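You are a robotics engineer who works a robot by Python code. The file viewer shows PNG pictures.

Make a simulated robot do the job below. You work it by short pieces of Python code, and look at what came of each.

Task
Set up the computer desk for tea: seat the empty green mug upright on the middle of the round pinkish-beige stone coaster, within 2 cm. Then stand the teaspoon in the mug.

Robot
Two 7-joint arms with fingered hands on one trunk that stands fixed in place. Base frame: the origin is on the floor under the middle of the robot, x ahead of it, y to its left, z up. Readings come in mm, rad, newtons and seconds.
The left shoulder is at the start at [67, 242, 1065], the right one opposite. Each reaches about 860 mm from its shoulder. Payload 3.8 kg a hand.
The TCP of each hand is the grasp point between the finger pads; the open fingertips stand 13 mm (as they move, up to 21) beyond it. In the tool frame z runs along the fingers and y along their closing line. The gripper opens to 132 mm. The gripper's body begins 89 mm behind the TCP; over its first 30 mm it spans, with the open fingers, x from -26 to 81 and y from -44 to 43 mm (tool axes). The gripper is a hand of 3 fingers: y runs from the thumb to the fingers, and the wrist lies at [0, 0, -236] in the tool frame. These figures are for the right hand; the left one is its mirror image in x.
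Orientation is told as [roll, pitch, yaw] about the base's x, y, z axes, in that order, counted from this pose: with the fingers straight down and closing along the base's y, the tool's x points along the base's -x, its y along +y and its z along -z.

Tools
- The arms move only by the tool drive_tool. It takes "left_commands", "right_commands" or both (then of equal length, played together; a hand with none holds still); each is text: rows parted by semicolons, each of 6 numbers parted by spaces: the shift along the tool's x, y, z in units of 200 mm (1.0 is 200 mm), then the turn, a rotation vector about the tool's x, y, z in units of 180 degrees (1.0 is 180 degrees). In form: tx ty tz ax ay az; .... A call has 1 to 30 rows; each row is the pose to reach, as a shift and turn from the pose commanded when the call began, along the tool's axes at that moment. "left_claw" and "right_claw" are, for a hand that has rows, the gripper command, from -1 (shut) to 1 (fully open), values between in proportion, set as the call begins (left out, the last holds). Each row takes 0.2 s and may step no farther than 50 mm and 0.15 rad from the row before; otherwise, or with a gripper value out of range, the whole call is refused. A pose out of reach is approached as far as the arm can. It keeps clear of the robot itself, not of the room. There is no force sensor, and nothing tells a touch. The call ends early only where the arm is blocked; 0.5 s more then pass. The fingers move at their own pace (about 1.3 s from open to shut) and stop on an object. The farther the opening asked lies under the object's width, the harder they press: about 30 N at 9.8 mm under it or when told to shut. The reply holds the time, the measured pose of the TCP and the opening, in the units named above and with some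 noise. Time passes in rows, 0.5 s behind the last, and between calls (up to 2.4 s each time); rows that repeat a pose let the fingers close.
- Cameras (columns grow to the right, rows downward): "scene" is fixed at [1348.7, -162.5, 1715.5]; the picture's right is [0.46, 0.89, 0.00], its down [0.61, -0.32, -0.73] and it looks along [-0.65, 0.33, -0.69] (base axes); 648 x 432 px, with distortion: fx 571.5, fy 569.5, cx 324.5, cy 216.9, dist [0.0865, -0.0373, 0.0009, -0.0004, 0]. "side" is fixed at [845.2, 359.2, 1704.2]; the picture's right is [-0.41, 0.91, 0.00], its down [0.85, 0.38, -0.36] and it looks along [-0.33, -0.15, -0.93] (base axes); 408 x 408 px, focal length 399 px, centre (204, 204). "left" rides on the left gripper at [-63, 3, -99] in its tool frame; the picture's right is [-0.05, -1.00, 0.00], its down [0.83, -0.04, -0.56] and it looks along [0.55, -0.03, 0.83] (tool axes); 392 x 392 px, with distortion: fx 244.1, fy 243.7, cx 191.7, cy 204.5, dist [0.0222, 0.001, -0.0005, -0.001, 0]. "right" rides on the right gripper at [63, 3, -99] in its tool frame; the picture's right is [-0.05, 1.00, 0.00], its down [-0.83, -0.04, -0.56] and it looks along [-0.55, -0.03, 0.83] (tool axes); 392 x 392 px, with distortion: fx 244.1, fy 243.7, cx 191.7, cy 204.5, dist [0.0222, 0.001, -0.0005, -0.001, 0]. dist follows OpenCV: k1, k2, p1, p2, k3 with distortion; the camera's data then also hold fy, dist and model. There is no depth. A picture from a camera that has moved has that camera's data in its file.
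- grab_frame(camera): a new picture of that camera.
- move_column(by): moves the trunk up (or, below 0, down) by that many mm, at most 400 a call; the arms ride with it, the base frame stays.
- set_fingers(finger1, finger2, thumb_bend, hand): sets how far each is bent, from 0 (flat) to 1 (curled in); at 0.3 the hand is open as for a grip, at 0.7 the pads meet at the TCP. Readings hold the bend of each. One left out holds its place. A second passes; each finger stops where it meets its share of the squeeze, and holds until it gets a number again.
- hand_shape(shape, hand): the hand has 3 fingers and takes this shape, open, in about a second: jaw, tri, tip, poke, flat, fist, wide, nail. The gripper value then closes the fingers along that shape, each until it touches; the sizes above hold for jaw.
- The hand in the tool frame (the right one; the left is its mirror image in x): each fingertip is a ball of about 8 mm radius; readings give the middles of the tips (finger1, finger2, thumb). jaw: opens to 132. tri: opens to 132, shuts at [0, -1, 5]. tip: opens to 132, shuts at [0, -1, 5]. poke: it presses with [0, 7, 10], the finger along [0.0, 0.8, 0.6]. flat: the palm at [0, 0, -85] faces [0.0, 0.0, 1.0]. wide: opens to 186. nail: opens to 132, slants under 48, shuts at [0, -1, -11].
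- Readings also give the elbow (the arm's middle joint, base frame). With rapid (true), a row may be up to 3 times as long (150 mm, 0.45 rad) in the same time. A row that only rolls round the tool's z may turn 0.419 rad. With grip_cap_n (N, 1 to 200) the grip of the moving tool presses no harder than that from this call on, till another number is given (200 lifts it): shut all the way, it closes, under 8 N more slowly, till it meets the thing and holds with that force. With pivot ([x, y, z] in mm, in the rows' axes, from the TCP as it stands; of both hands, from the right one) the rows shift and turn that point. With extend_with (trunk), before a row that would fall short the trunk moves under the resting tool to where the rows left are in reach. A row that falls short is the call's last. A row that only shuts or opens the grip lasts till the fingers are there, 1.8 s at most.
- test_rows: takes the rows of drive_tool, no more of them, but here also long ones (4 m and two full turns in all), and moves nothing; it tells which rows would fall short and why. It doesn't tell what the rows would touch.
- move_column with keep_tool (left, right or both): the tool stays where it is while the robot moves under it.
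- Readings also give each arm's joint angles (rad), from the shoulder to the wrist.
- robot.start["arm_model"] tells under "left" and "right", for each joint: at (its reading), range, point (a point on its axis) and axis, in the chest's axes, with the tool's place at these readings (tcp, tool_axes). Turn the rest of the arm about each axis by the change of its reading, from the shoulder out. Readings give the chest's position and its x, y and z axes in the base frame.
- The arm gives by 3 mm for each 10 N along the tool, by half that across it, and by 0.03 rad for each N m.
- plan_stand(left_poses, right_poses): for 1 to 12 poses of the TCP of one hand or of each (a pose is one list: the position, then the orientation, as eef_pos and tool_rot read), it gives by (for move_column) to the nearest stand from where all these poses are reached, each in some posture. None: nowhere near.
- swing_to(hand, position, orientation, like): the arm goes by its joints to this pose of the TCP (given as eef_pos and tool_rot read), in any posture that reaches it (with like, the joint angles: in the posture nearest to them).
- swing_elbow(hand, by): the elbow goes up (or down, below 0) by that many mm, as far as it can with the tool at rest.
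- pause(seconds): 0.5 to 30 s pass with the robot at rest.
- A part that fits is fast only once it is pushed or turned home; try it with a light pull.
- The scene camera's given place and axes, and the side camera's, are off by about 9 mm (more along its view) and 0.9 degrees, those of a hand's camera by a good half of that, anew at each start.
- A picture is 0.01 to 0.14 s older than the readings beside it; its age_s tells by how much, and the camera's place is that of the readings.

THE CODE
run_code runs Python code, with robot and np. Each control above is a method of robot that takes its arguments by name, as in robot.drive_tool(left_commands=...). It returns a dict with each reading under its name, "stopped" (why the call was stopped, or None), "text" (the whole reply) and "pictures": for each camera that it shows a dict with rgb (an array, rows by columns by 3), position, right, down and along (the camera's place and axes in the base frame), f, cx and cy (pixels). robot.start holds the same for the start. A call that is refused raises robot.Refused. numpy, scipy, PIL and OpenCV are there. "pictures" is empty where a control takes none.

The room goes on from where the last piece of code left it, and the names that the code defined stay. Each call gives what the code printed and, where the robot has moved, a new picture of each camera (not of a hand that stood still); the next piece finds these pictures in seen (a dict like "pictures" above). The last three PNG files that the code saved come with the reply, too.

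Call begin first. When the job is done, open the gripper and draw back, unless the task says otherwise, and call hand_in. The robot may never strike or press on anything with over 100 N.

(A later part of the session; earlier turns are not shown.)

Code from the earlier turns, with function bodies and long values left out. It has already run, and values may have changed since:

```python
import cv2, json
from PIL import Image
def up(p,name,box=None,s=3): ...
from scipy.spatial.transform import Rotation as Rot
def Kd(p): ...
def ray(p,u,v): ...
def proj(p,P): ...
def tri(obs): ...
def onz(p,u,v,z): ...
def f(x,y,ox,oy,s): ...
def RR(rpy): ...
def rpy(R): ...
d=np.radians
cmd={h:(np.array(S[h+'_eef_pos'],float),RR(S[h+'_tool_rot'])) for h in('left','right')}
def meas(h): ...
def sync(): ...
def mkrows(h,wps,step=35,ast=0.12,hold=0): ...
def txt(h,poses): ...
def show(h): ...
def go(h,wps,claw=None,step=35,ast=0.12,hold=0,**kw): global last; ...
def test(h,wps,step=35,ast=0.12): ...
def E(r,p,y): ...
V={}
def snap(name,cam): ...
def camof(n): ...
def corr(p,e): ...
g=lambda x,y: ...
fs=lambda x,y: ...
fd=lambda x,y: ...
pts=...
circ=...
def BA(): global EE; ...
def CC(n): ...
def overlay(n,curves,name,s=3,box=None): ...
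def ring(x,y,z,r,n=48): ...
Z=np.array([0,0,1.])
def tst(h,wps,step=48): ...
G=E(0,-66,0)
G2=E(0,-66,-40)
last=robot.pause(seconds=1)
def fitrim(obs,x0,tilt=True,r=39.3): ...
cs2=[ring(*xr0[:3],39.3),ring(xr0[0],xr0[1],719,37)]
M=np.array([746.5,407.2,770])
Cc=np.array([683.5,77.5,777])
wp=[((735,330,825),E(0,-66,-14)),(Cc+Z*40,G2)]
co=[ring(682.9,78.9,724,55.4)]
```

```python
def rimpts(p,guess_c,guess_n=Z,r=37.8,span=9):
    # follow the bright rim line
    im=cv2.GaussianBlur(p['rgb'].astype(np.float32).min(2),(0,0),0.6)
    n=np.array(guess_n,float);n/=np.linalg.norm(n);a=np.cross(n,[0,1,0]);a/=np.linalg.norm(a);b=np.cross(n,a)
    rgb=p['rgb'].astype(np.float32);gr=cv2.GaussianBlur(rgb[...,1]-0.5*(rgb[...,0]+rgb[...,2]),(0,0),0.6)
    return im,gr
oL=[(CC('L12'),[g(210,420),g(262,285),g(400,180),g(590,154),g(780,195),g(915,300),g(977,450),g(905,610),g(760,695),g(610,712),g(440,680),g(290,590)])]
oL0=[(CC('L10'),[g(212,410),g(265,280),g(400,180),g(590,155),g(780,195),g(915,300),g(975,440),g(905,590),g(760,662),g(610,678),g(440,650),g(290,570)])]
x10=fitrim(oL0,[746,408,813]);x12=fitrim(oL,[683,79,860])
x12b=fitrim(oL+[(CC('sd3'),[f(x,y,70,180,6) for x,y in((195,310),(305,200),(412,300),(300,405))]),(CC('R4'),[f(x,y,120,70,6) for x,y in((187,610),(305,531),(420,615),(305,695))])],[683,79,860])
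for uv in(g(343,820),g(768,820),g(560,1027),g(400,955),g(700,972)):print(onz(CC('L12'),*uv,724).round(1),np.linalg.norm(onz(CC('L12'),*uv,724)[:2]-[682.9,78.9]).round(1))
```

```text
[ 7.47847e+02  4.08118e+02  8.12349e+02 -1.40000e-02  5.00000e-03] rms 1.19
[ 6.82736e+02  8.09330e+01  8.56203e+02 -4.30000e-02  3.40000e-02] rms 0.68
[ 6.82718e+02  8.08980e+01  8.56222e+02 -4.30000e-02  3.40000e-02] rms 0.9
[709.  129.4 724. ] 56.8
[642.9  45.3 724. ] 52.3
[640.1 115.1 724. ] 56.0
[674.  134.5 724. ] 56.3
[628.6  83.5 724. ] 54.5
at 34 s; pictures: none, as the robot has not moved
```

```python
G2=E(0,-63.4,-40);Cc=np.array([683.2,77.7,0])
go('left',[(Cc+Z*800,G2),(Cc+Z*788,G2)],step=8)
ref=snap('t','left')['rgb'].astype(np.float32)
def shift(a,b,box):
    A=cv2.cvtColor(a[box[1]:box[3],box[0]:box[2]].astype(np.float32),cv2.COLOR_RGB2GRAY);B=cv2.cvtColor(b[box[1]:box[3],box[0]:box[2]].astype(np.float32),cv2.COLOR_RGB2GRAY)
    w=np.eye(2,3,dtype=np.float32)
    try: _,w=cv2.findTransformECC(A,B,w,cv2.MOTION_TRANSLATION)
    except Exception as e: return None
    return w[:,2].round(2)
for z in(784,782,780,778.5,777):
    go('left',[(Cc+Z*z,G2)],step=2)
    im=snap('t','left')['rgb'];print(z,shift(ref,im,(160,205,240,250)),shift(ref,im,(170,75,230,105)))
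```

```text
left pos [684.7, 78.2, 787.4] rot [ -0.2 -63.5 -40.1] w 69.0 j [1.175, 0.859, -0.585, 1.716, -2.3, 0.668, -1.37] el [305.8, 413.6, 851.1] stopped None
left pos [684.8, 78.3, 782.3] rot [ -0.2 -63.4 -40. ] w 69.0 j [1.169, 0.855, -0.586, 1.709, -2.302, 0.66, -1.375] el [302.2, 415.0, 849.0] stopped None
784 [0.22 0.17] [-0.02 -0.11]
left pos [683.7, 79.6, 781.3] rot [ -0.1 -63.5 -40. ] w 69.0 j [1.168, 0.853, -0.588, 1.705, -2.302, 0.654, -1.379] el [304.0, 414.1, 846.2] stopped None
782 [0.31 0.21] [ 0.02 -0.16]
left pos [684.6, 76.8, 779.6] rot [ -0.1 -63.5 -40. ] w 69.0 j [1.166, 0.848, -0.59, 1.702, -2.306, 0.653, -1.379] el [299.2, 411.6, 847.4] stopped None
780 [0.27 0.25] [ 0.02 -0.18]
left pos [684.1, 78.7, 778.3] rot [ -0.2 -63.6 -40. ] w 69.0 j [1.164, 0.85, -0.59, 1.703, -2.307, 0.651, -1.379] el [305.6, 413.9, 845.5] stopped None
778.5 [0.31 0.23] [-0.08 -0.19]
left pos [685.8, 77.5, 777.0] rot [ -0.1 -63.7 -40. ] w 69.0 j [1.162, 0.848, -0.592, 1.698, -2.307, 0.646, -1.382] el [303.2, 413.4, 845.3] stopped None
777 [0.62 1.26] [-0.13 -0.3 ]
at 38 s; pictures: scene, left, side
```

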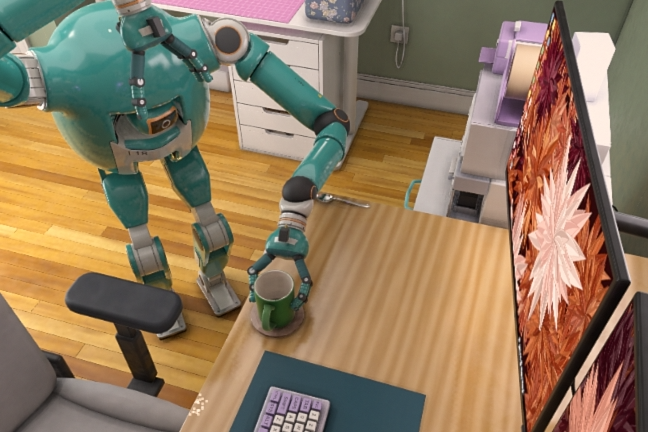

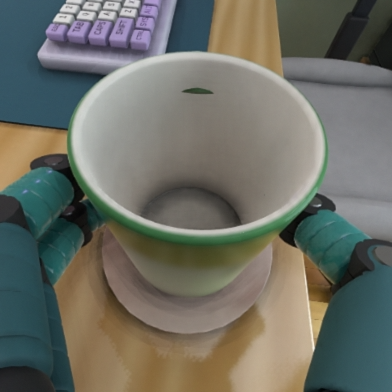

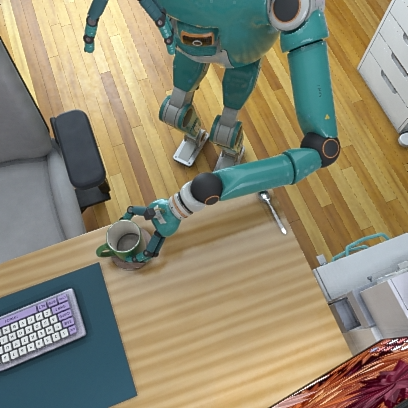

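```python
for z in(775.5,):
    go('left',[(Cc+Z*z,G2)],step=2,hold=1)
    im=snap('t','left')['rgb'];print(z,shift(ref,im,(160,205,240,250)),shift(ref,im,(170,75,230,105)))
snap('R5','right');snap('sc4','scene')
up(V['R5'],'a.png',(120,70,250,200),6);up(V['sc4'],'b.png',(230,240,330,350),8)
```

```text
left pos [685.9, 77.5, 776.9] rot [ -0.1 -63.7 -40. ] w 69.0 j [1.162, 0.848, -0.592, 1.698, -2.307, 0.646, -1.382] el [302.6, 415.2, 845.1] stopped None
775.5 [0.62 1.11] [-0.15 -0.36]
at 39 s; pictures: scene, side, a.png, b.png
```

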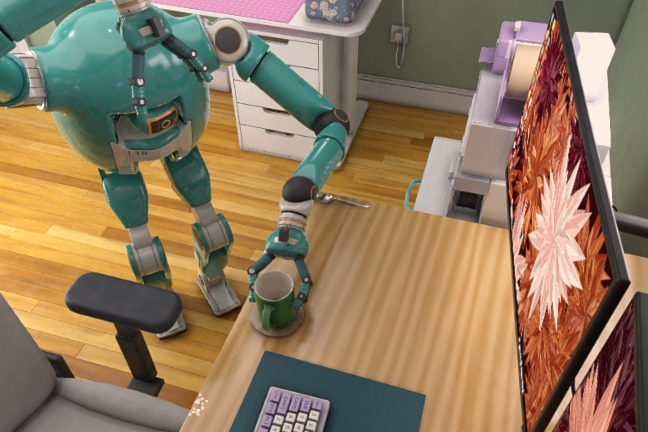

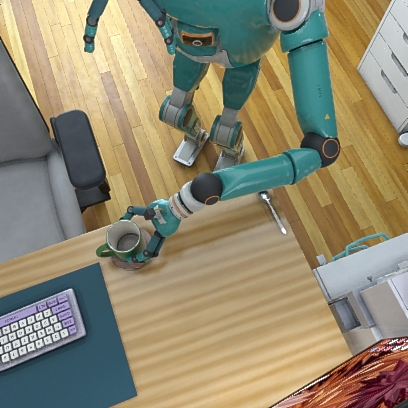

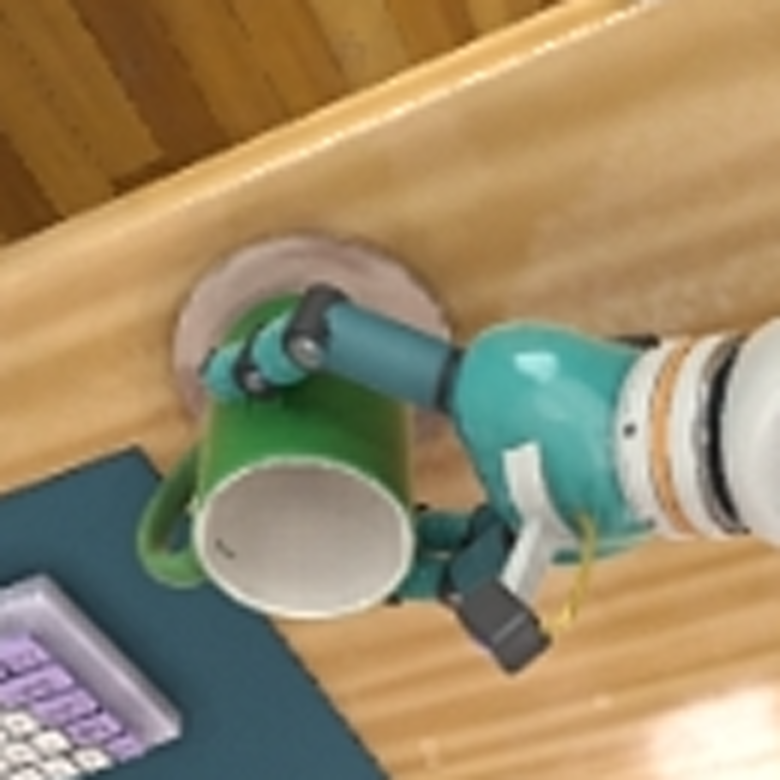

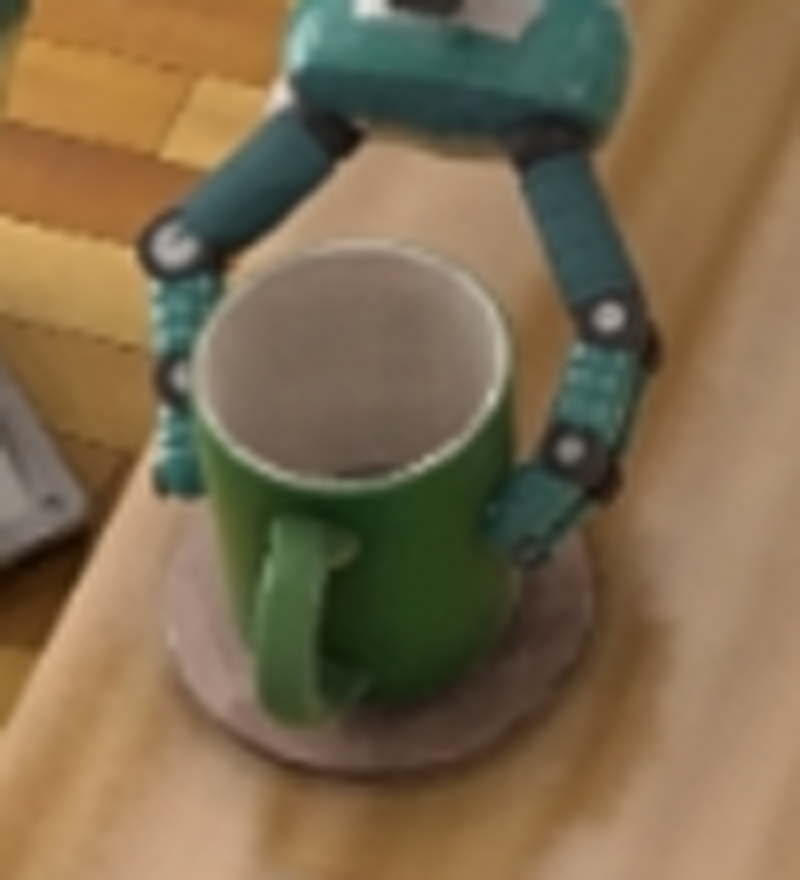

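```python
P=Cc+Z*776.5
go('left',[(P,G2)],claw=0.2,hold=4)
go('left',[(P,G2)],claw=1,hold=3)
snap('L13','left')
go('left',[(P-G2[:,2]*110+Z*15,G2)],step=15)
snap('L14','left');snap('R6','right');snap('sd4','side');snap('sc5','scene')
up(V['L14'],'a.png',None,3);up(V['R6'],'b.png',(120,70,250,200),6);up(V['sc5'],'c.png',(230,240,330,350),8)
```

```text
left pos [685.9, 77.5, 776.9] rot [ -0.1 -63.7 -40. ] w 79.7 j [1.162, 0.848, -0.592, 1.696, -2.307, 0.646, -1.382] el [302.6, 415.2, 845.1] stopped None
left pos [685.9, 77.5, 776.9] rot [ -0.1 -63.7 -40. ] w 131.2 j [1.162, 0.848, -0.592, 1.698, -2.307, 0.646, -1.382] el [302.6, 415.2, 845.1] stopped None
left pos [607.1, 141.1, 840.0] rot [ -0.1 -63.7 -40. ] w 131.2 j [0.977, 1.133, -0.405, 2.068, -2.211, 0.721, -1.258] el [244.8, 490.3, 889.6] stopped None
at 44 s; pictures: scene, left, side, a.png, b.png, c.png
```

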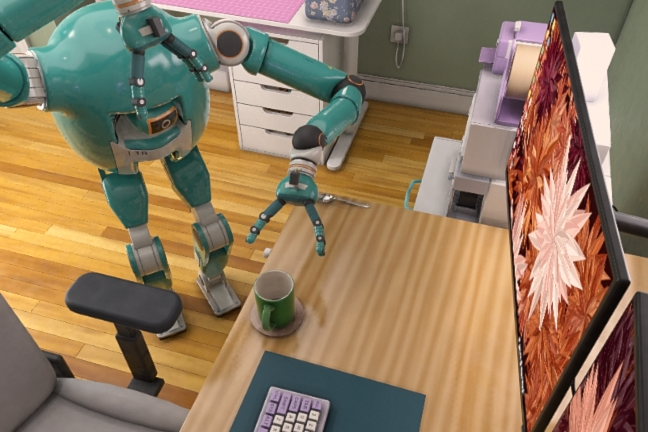

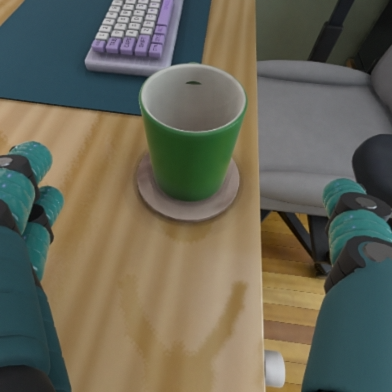

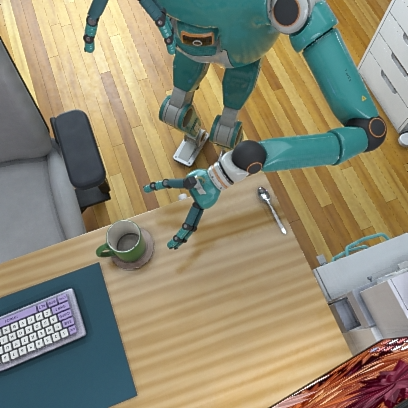

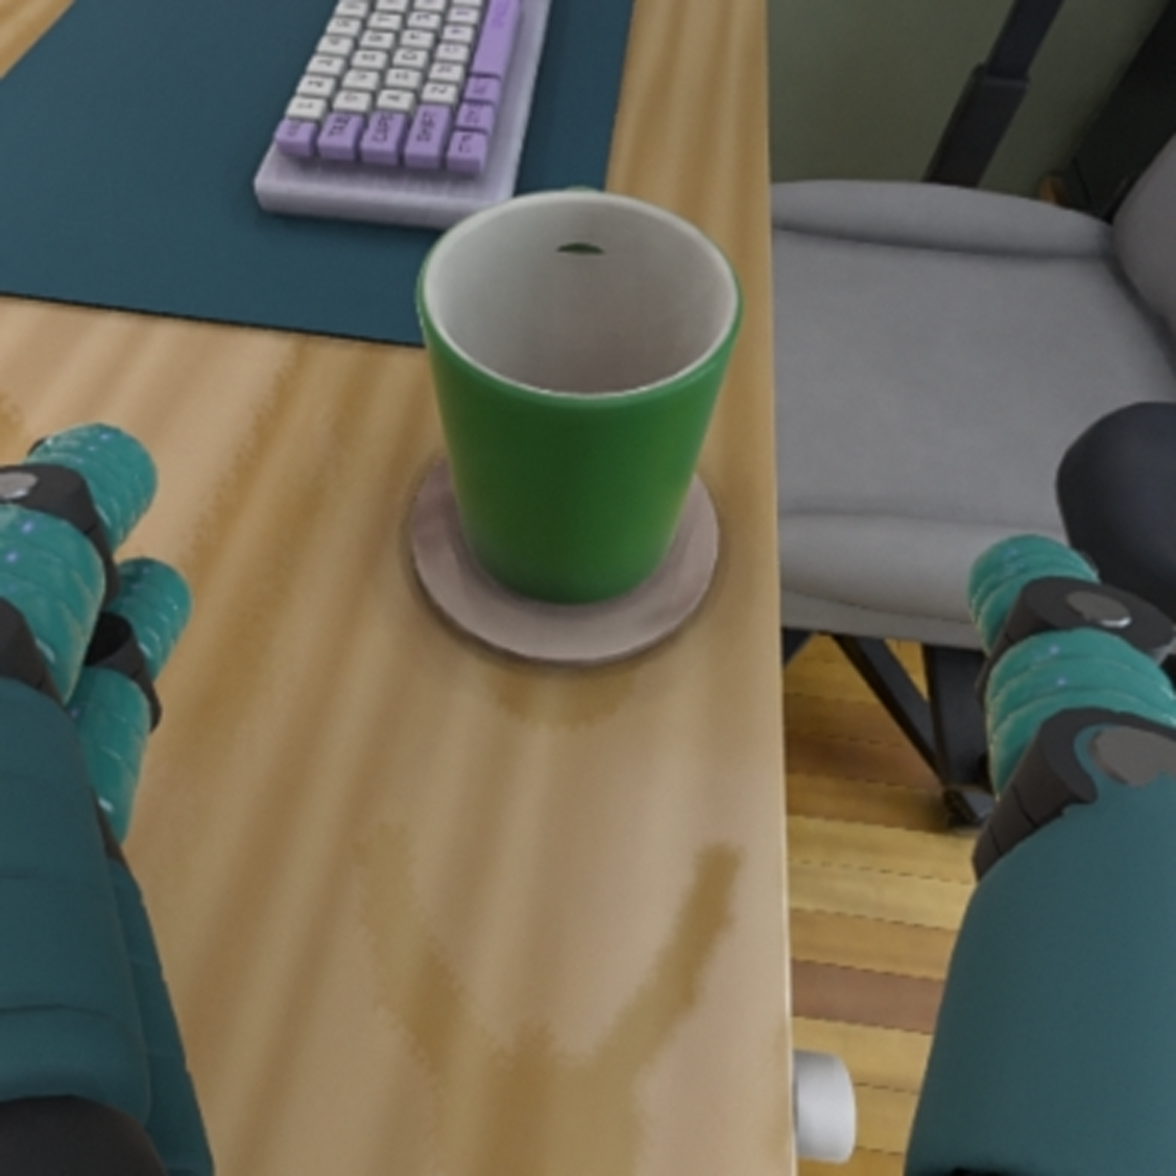

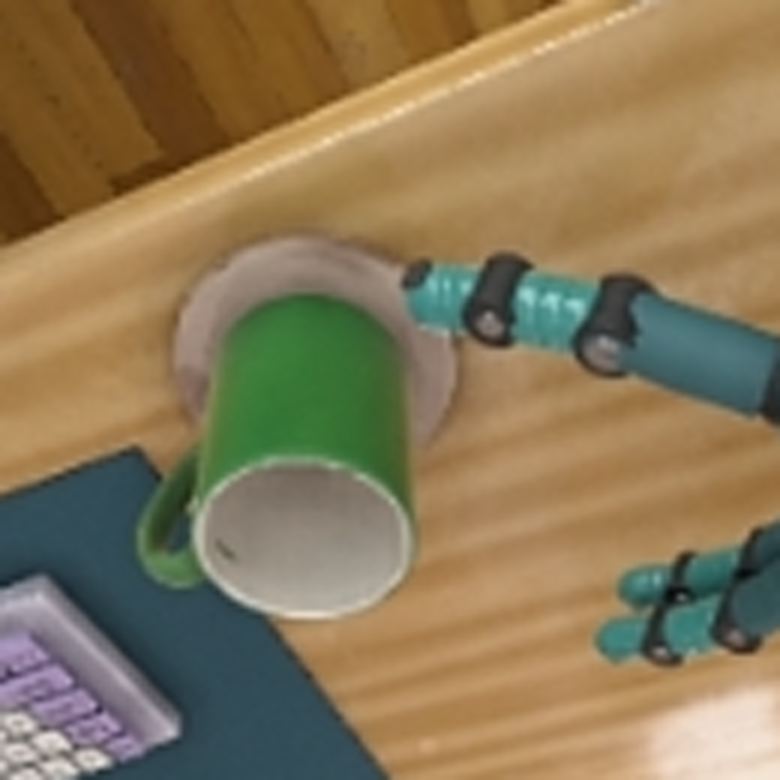

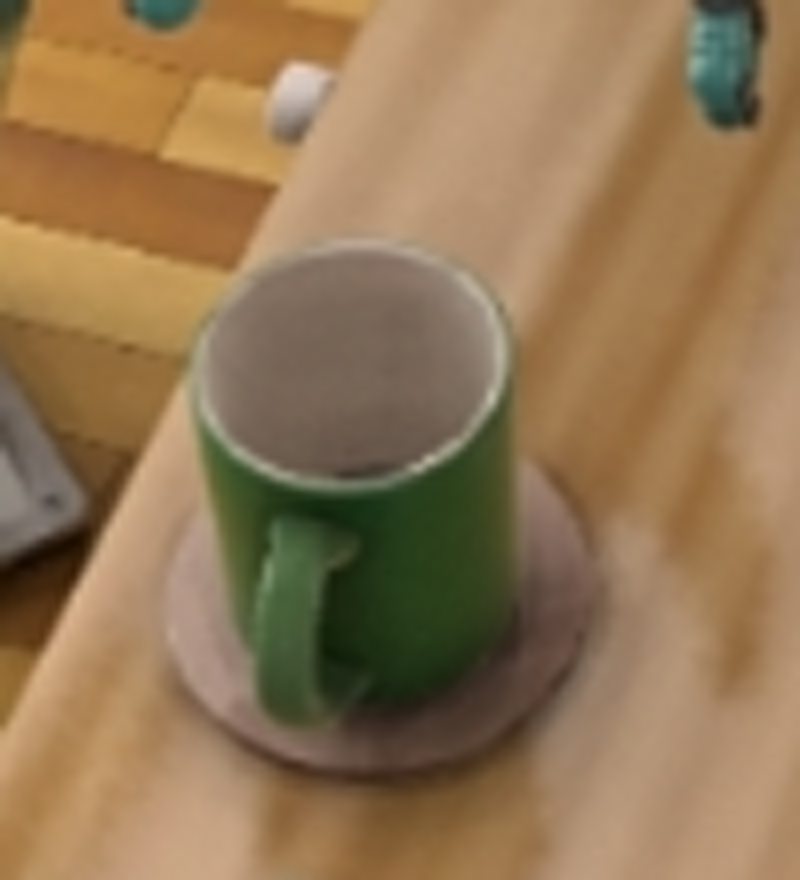

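```python
xm=fitrim([(CC('L14'),[g(419,290),g(580,190),g(740,300),g(590,400)]),(CC('R6'),[f(x,y,120,70,6) for x,y in((193,535),(303,455),(416,540),(305,620))]),(CC('sc5'),[f(x,y,230,240,8) for x,y in((192,385),(360,238),(514,360),(345,492))])],[683,79,818],False)
xc=fitrim([(CC('L14'),[g(412,535),g(718,540),g(565,661),g(450,620),g(680,625)]),(CC('R6'),[f(x,y,120,70,6) for x,y in((175,350),(305,237),(457,360))]),(CC('sc5'),[f(x,y,230,240,8) for x,y in((166,610),(380,770),(592,590))])],[683,79,724],False,55.4)
print('offset',np.linalg.norm(xm[:2]-xc[:2]))
wp=[((560,250,880),E(0,-50,-5)),((490,390,830),E(0,-30,45))]
print(tst('left',wp+[((476,399,790),E(0,0,49.4)),((476,399,715),E(0,0,49.4))]))
go('left',wp,step=30,ast=0.1)
snap('L15','left');up(V['L15'],'a.png',None,3)
```

```text
[683.451  78.049 819.997   0.      0.   ] rms 0.29
[682.501  78.869 722.92    0.      0.   ] rms 0.35
offset 1.254239044509053
every row is in reach
left pos [491.9, 392.0, 829.1] rot [ -0.4 -29.8  45.3] w 131.2 j [1.016, 1.496, -0.332, 2.227, -2.093, 1.78, 0.096] el [214.7, 537.6, 992.5] stopped None
at 48 s; pictures: scene, left, side, a.png
```

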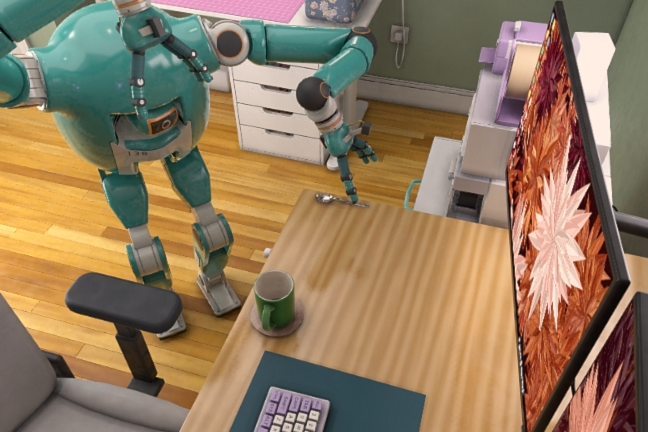

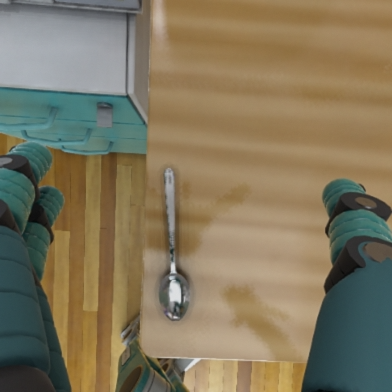

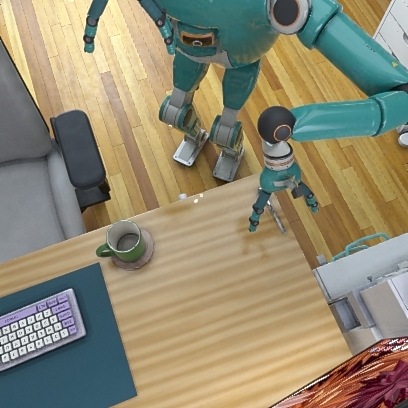

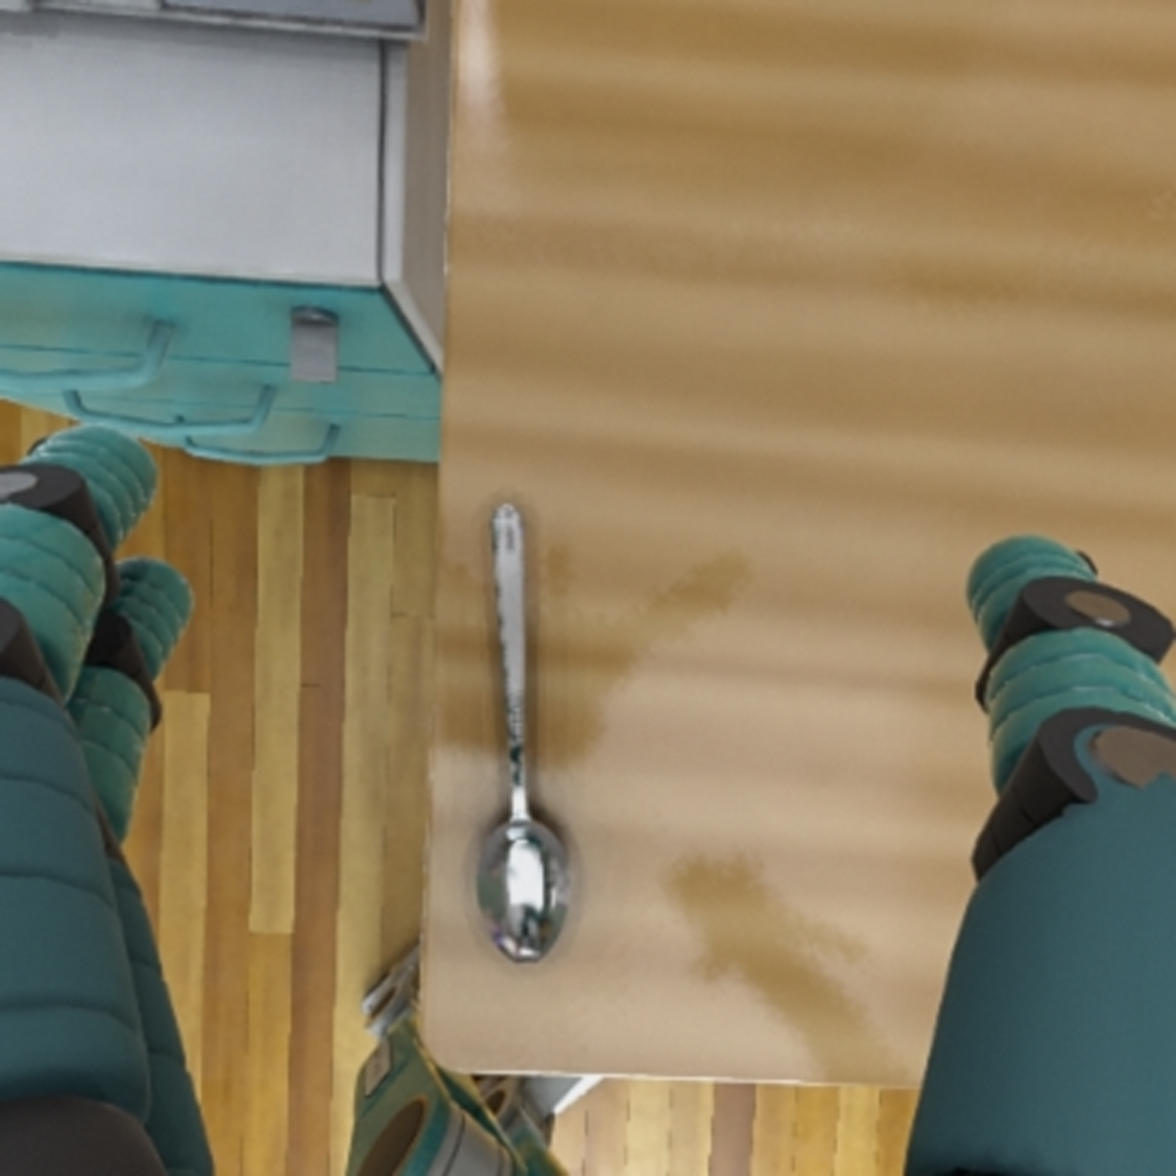

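```python
Rv=Rot.from_rotvec(np.array([np.cos(d(49)),np.sin(d(49)),0])*d(35)).as_matrix()@E(0,-25,49)
cpos=np.array([460,378,720])
Pv=cpos-(Rv@np.array([0.55,-0.03,0.83]))*200-Rv@np.array([-63,3,-99])
print(Pv,np.degrees(rpy(Rv)),[(Pv+Rv@np.array(t)).round() for t in([0,-84,13],[0,82,13])])
print(tst('left',[(Pv,Rv)]))
```

```text
[502.39876298 360.06588445 787.73265385] [ 37.6894424  -20.25437002  34.02598935] [array([553., 324., 730.]), array([450., 413., 825.])]
every row is in reach
at 48 s; pictures: scene, side
```

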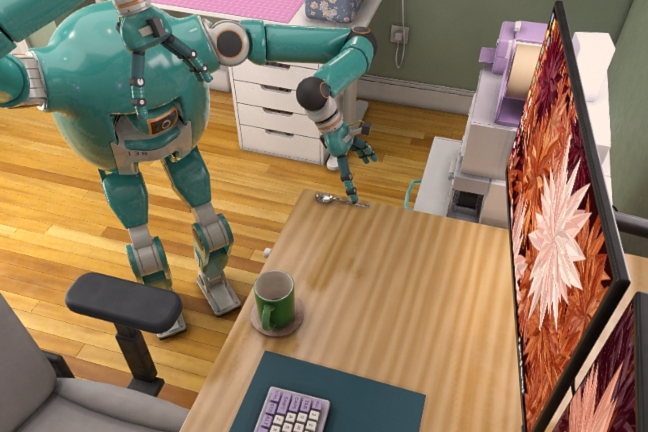

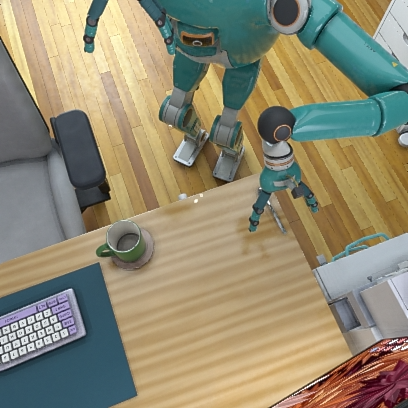

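```python
Pv=cpos-(Rv@np.array([0.55,-0.03,0.83]))*238-Rv@np.array([-63,3,-99])
print(Pv,Pv-236*Rv[:,2],[(Pv+Rv@np.array(t)).round() for t in([0,-84,13],[0,82,13])])
go('left',[(Pv,Rv)],step=20,ast=0.08)
robot.pause(seconds=0.5)
snap('L16','left');up(V['L16'],'a.png',(110,100,270,320),6);up(V['L15'],'b.png',(110,140,240,340),6)
```

```text
[521.57358689 350.83403717 819.03729126] [548.7285209  195.0745868  994.24460612] [array([572., 314., 761.]), array([469., 403., 856.])]
left pos [523.4, 351.9, 819.2] rot [ 37.7 -20.3  34. ] w 131.2 j [1.953, 1.147, -1.491, 1.689, -1.826, 2.016, 0.08] el [361.7, 417.6, 1059.9] stopped None
at 50 s; pictures: scene, left, side, a.png, b.png
```

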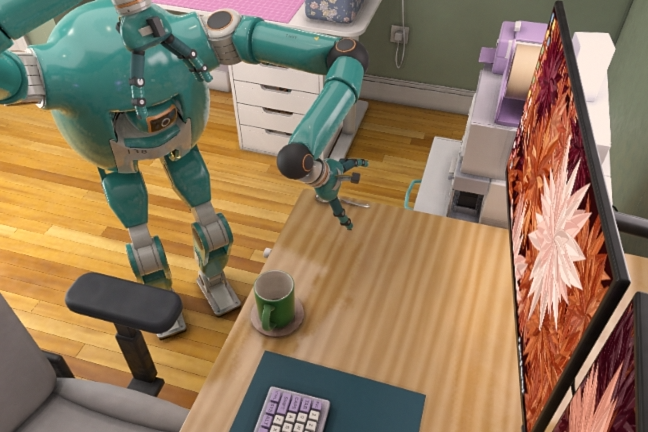

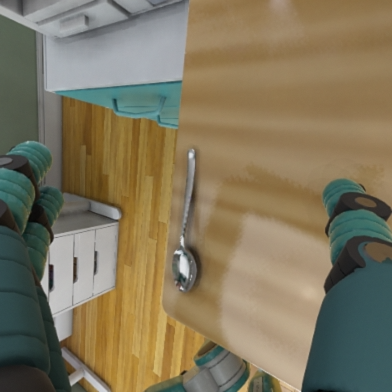

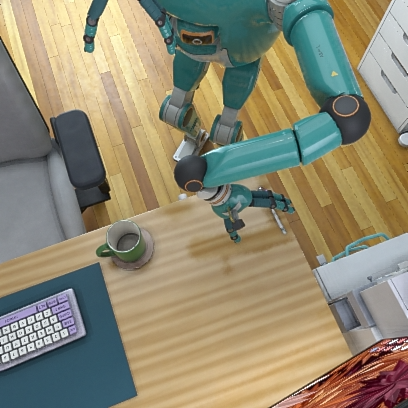

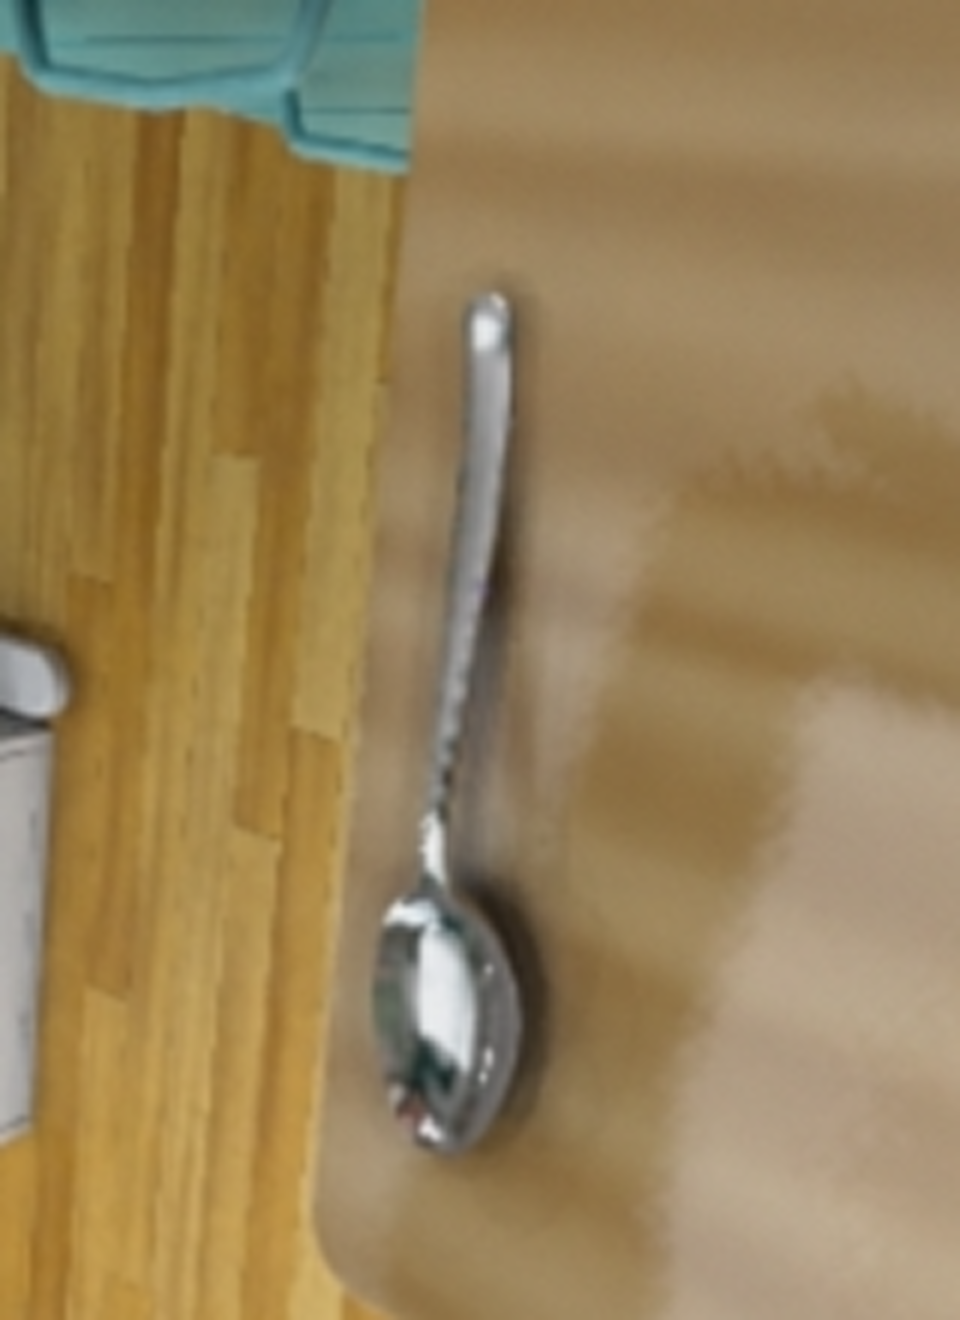

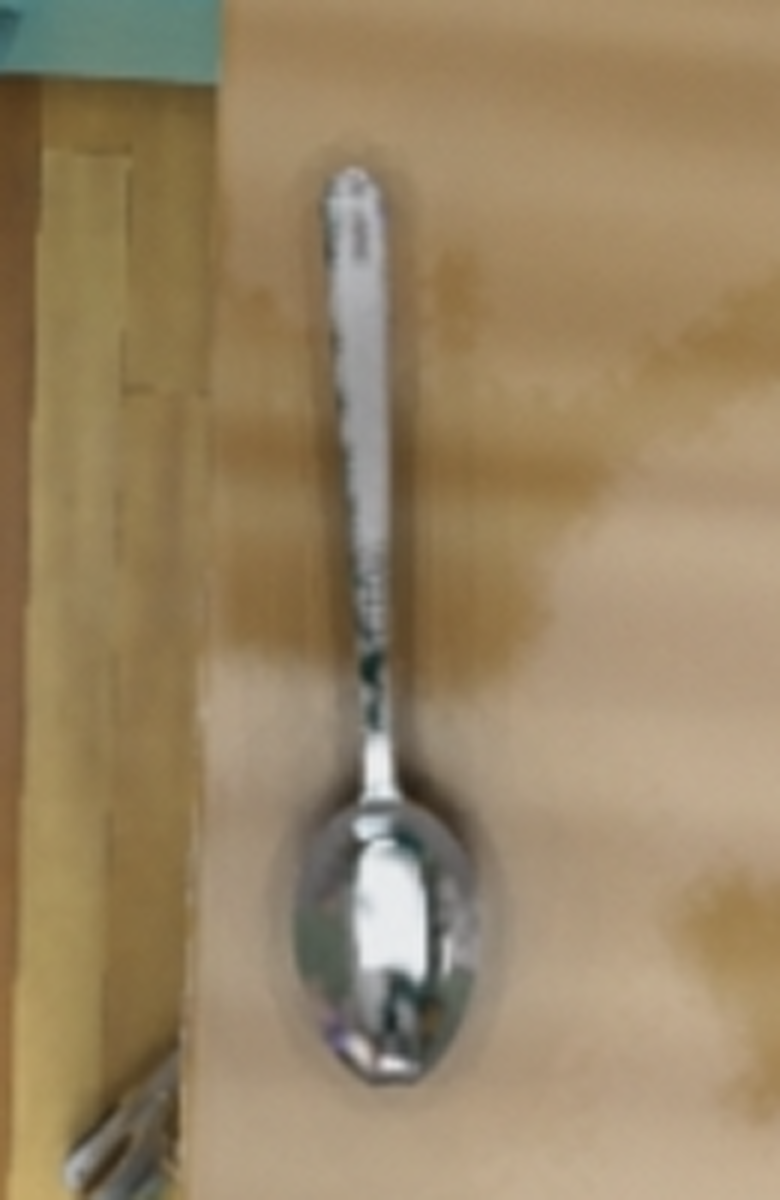

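```python
a6=lambda x,y:f(x,y,110,100,6);b6=lambda x,y:f(x,y,110,140,6)
pts['hend']['L15']=b6(352,166);pts['hend']['L16']=a6(491,291)
pts['tip']['L15']=b6(392,1086);pts['tip']['L16']=a6(436,1152)
pts['neck']={'L15':b6(380,800),'L16':a6(434,886),'L3':g(473,683)}
pts['matB']['L6']=g(943,278);pts['matB']['L8']=g(1069,188);pts['matB']['L9']=g(1010,184)
circ['rim']['L6']=[g(424,295),g(565,222),g(723,305),g(590,379)]
BA()
he=tri([(CC('L15'),*pts['hend']['L15']),(CC('L16'),*pts['hend']['L16'])]);tp=tri([(CC('L15'),*pts['tip']['L15']),(CC('L16'),*pts['tip']['L16'])]);print(he,tp)
he=he[0];tp=tp[0];ax=(he-tp)*[1,1,0];ax/=np.linalg.norm(ax);nrm=np.array([-ax[1],ax[0],0]);print('yaw',np.degrees(np.arctan2(ax[1],ax[0])),'len',np.linalg.norm(he-tp))
for uv in((488,330),(487,400),(480,480),(470,560),(459,650),(447,740),(435,820),(434,880)):
    o,r=ray(CC('L16'),*a6(*uv));Pp=o+r*((he-o)@nrm)/(r@nrm);print(round((he-Pp)@ax,1),Pp[2].round(1))
for (u1,u2,v) in((325,385,230),(331,389,330),(338,391,430),(352,391,550),(362,390,700),(294,480,930)):
    A=onz(CC('L15'),*b6(u1,v),721);B=onz(CC('L15'),*b6(u2,v),721);print('s',round((he-A)@ax,1),'edges',round((A-he)@nrm,1),round((B-he)@nrm,1))
for uv in((220,100),(205,600),(185,1100)):
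    A=onz(CC('L15'),*b6(*uv),717);print('edge',round((he-A)@ax,1),round((A-he)@nrm,1))
```

```text
rms 0.8311139011205906 max 2.9292353149684356
left [ 1.2  2.6  1.  -4.2 -1.8 -1.6] [1.1 1.3 1.2 2.4 2.3 2.6]
right [-2.9  0.3 -4.9 -4.  -7.4  3.9] [3.6 2.3 4.4 3.9 5.9 4.9]
scene [  0.3   3.2  -1.8 -26.4   8.1  11.8] [4.5 5.3 3.7 4.1 3.4 4.3]
side [-1.4  0.7 10.9 -0.2 -5.6  4.8] [4.4 4.1 3.4 4.2 4.3 4. ]
matA [748.2  21.5 721.6] [1.2 1.3 2. ]
matB [975.5 246.4 720.8] [1.3 1.4 1.4]
hend [492.4 418.1 723. ] [1.  1.1 1.7]
tip [403.6 312.3 732.2] [1.1 1.1 1.4]
neck [432.5 346.2 735.1] [1.1 1.2 1.3]
rim [753.1 430.3 814.2  39.4] [1.2 1.  1.1 0.3]
coa [682.   78.6 726.3  55.3] [1.  1.1 1.8 0.3]
(array([491.9, 418. , 723.5]), [0.7, 0.7]) (array([403.6, 312.1, 732.2]), [0.7, 0.7])
yaw 50.17846759896958 len 138.15712069958605
5.3 724.0
15.9 723.8
28.3 725.1
40.8 727.2
54.8 729.5
68.7 732.1
81.0 734.8
90.8 734.7
s 10.0 edges 4.7 -4.3
s 25.2 edges 4.6 -4.2
s 40.6 edges 4.3 -3.8
s 59.2 edges 3.0 -3.0
s 82.8 edges 2.6 -1.7
s 118.9 edges 14.9 -14.2
edge -10.5 20.0
edge 66.8 26.6
edge 147.5 34.0
at 50 s; pictures: none, as the robot has not moved
```

```python
YAW=50.2;GS=E(0,0,YAW)
Sg=he-ax*22;Sg[2]=0;print(Sg)
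go('left',[((495,385,830),E(5,-15,45)),(Sg+Z*790,GS)],step=20,ast=0.08)
last=robot.hand_shape(shape='nail',hand='left');print(last['left_fingertips'],last['left_width'])
go('left',[(Sg+Z*790,GS)],claw=-1+2*21/132,hold=6)
print(last['left_fingertips'],last['left_width'],last['left_bend'])
snap('L17','left')
sp=[np.array([he+(tp-he)*t for t in np.linspace(0,1,15)])]
overlay('L17',sp,'a.png',3)
```

```text
[477.81123555 401.103056     0.        ]
left pos [479.5, 403.1, 790.2] rot [-0.2  0.  50.3] w 131.2 j [1.833, 1.721, -1.47, 1.862, -1.422, 1.304, -0.141] el [217.2, 527.6, 1099.9] stopped None
[[-12.1, 73.8, 4.3], [10.8, 73.5, 6.4], [0.2, -74.9, 4.4]] 131.2
left pos [479.4, 403.1, 790.3] rot [-0.1 -0.1 50.3] w 19.8 j [1.833, 1.719, -1.47, 1.862, -1.424, 1.304, -0.14] el [217.2, 527.6, 1099.9] stopped None
[[-12.1, 17.7, -10.8], [12.0, 17.5, -10.6], [-0.1, -20.1, -11.6]] 19.8 [0.69, 0.7, 0.53]
at 58 s; pictures: scene, left, side, a.png
```

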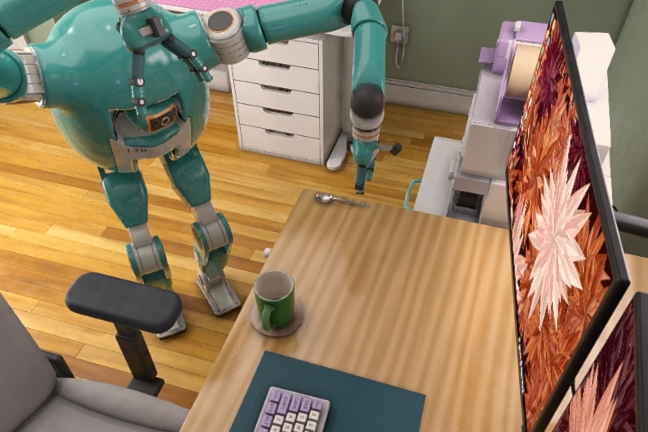

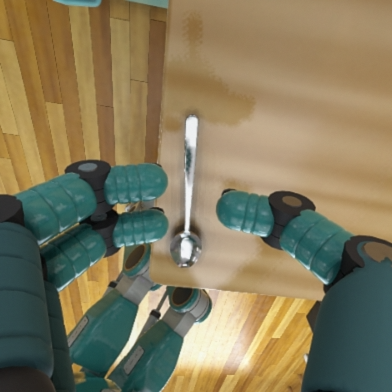

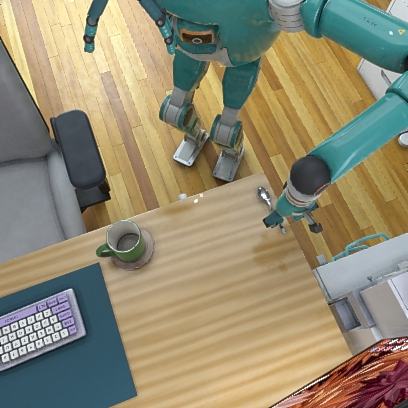

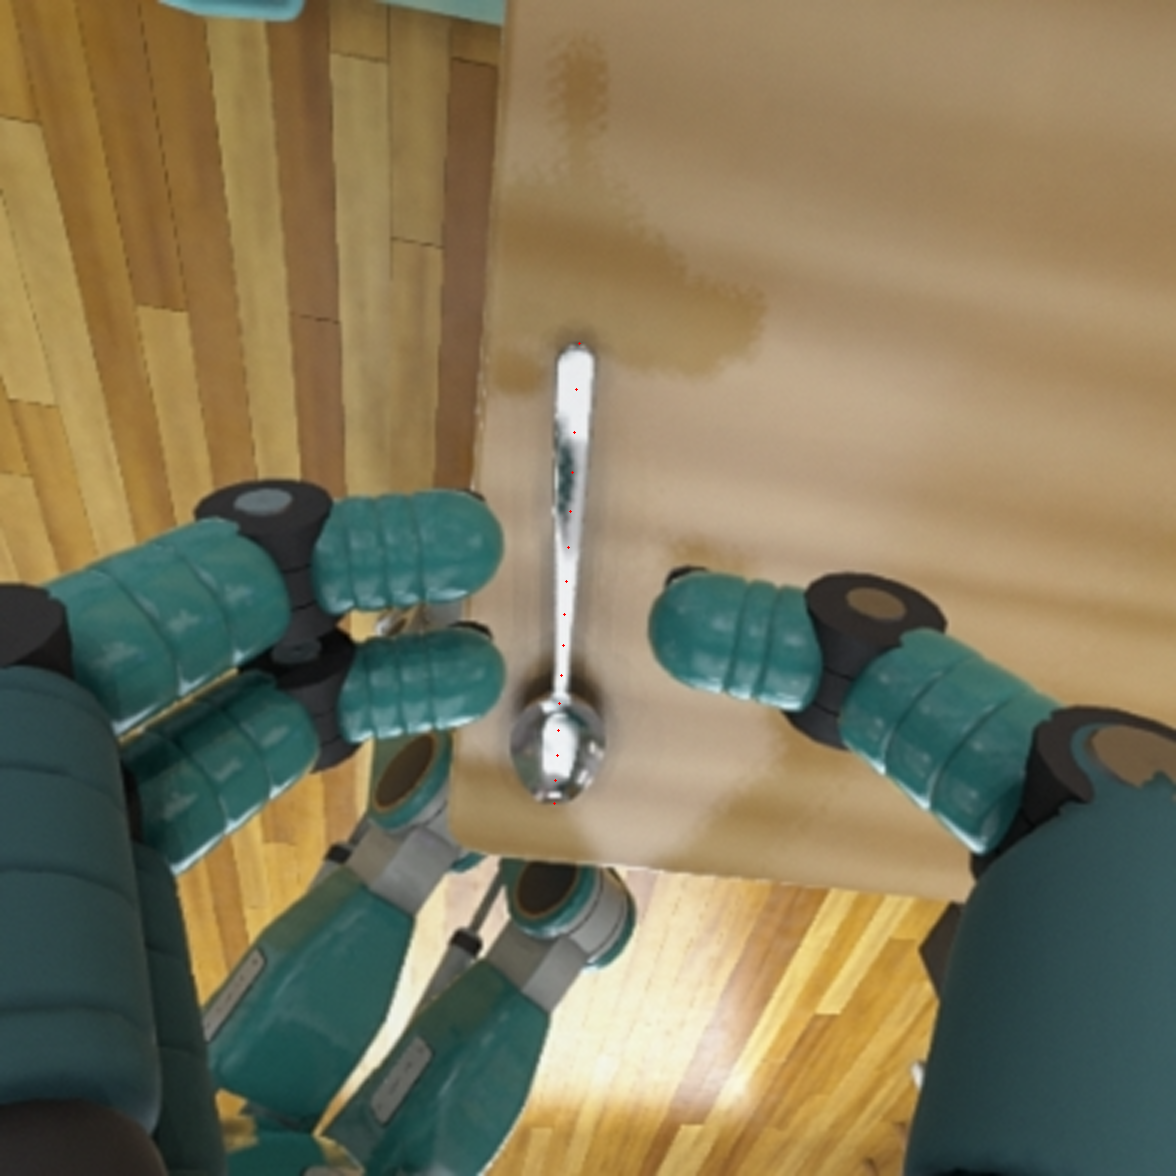

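```python
cmd['left']=(np.array([479.4,403.1,790.2]),E(-0.15,-0.05,50.3))
Sg=he-ax*22+nrm*1.4;Sg[2]=0
go('left',[(Sg+Z*745,GS),(Sg+Z*730,GS)],step=10,hold=1)
print(last['left_fingertips'])
snap('L18','left');overlay('L18',sp,'a.png',5,(100,100,290,330))
```

```text
left pos [476.1, 399.9, 727.9] rot [-0.1 -0.1 50.3] w 19.8 j [1.719, 1.665, -1.506, 1.854, -1.501, 1.164, -0.11] el [231.4, 527.7, 1078.3] stopped None
[[-12.1, 17.7, -10.8], [12.0, 17.5, -10.6], [-0.1, -20.1, -11.6]]
at 59 s; pictures: scene, left, side, a.png
```

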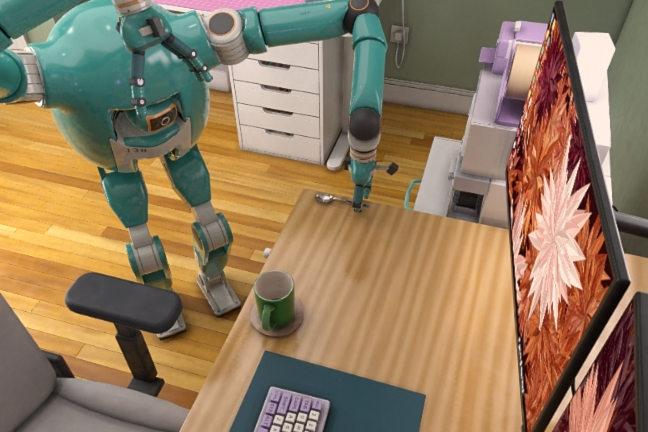

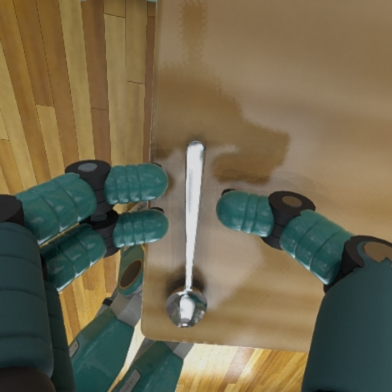

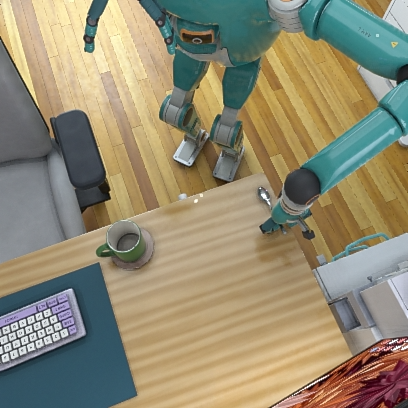

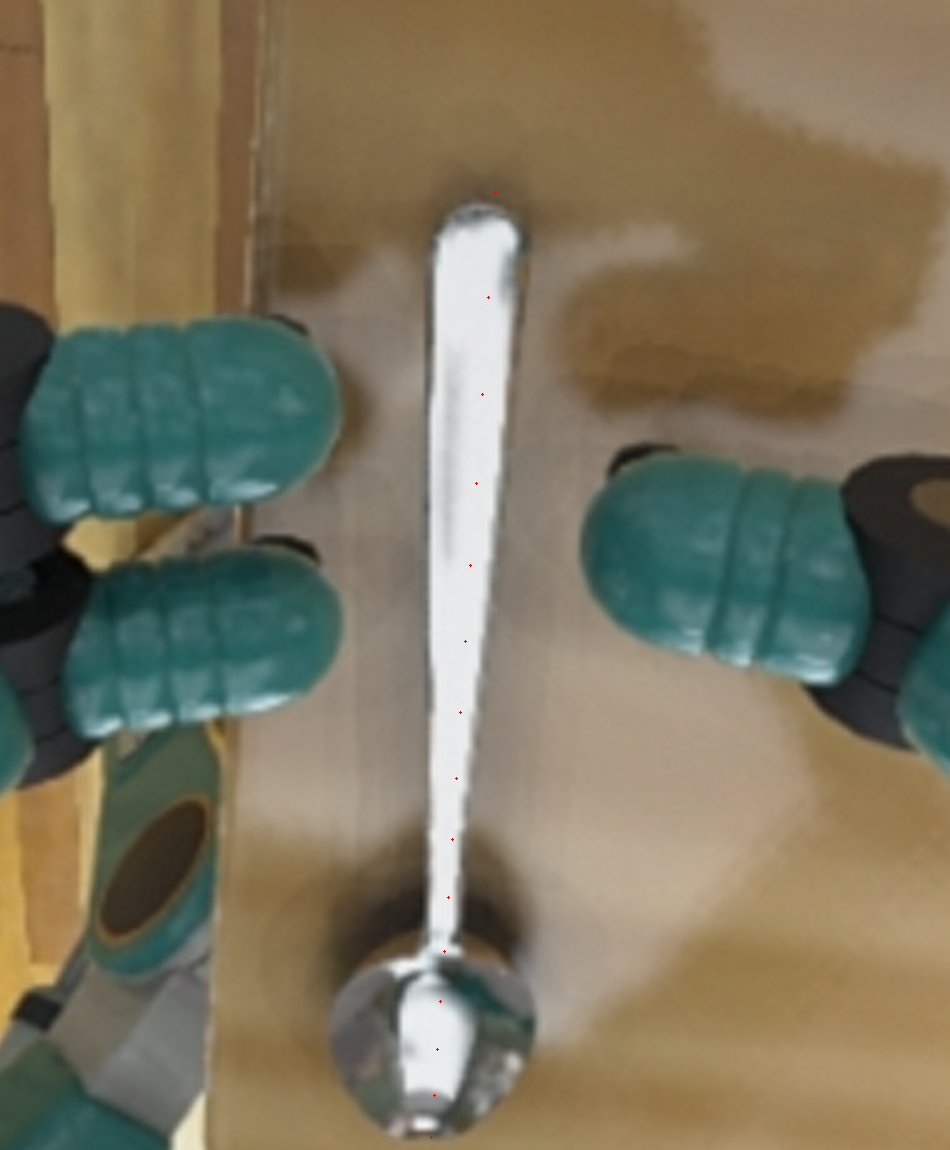

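```python
ref=V['L18']['rgb']
for z in(725,723,721.5,720,718.5):
    go('left',[(Sg+Z*z,GS)],step=3,hold=1)
    im=snap('t','left')['rgb'];print(z,shift(ref,im,(178,125,215,165)),shift(ref,im,(120,160,172,210)),shift(ref,im,(212,185,260,240)),last['left_fingertips']);ref=im
up(V['t'],'a.png',(100,100,290,330),5)
```

```text
left pos [475.0, 401.8, 723.9] rot [-0.1 -0.1 50.3] w 19.8 j [1.71, 1.658, -1.508, 1.848, -1.506, 1.154, -0.108] el [234.1, 528.7, 1080.2] stopped None
725 [-0.66  4.9 ] [0.6  0.23] [-0.16  0.16] [[-12.1, 17.7, -10.8], [12.0, 17.5, -10.6], [-0.1, -20.1, -11.6]]
left pos [475.7, 401.2, 723.2] rot [-0.1 -0.1 50.3] w 19.8 j [1.707, 1.656, -1.51, 1.848, -1.508, 1.15, -0.108] el [231.2, 527.3, 1079.3] stopped None
723 [-0.15  1.14] [0.09 0.07] [-0.09  0.04] [[-12.1, 17.7, -10.8], [12.0, 17.5, -10.6], [-0.1, -20.1, -11.6]]
left pos [475.5, 399.9, 721.9] rot [-0.1 -0.1 50.3] w 19.8 j [1.705, 1.655, -1.51, 1.847, -1.51, 1.148, -0.106] el [231.9, 528.1, 1078.7] stopped None
721.5 [0.08 1.14] [0.02 0.1 ] [-0.12  0.04] [[-12.1, 17.7, -10.8], [12.0, 17.5, -10.6], [-0.1, -20.1, -11.6]]
left pos [476.9, 399.8, 720.6] rot [-0.1 -0.1 50.3] w 19.8 j [1.703, 1.649, -1.511, 1.843, -1.511, 1.147, -0.106] el [232.1, 525.7, 1076.7] stopped None
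720 [-1.98  1.5 ] [-0.2   0.16] [-0.1   0.04] [[-12.1, 17.7, -10.8], [12.0, 17.5, -10.6], [-0.1, -20.1, -11.6]]
left pos [477.6, 400.9, 718.8] rot [-0.1 -0.1 50.3] w 19.8 j [1.7, 1.648, -1.511, 1.841, -1.513, 1.143, -0.106] el [232.1, 525.7, 1076.7] stopped None
718.5 [-0.49  1.47] [-0.05  0.06] [-0.06  0.02] [[-12.1, 17.7, -10.8], [12.0, 17.5, -10.6], [-0.1, -20.1, -11.6]]
at 62 s; pictures: scene, left, side, a.png
```

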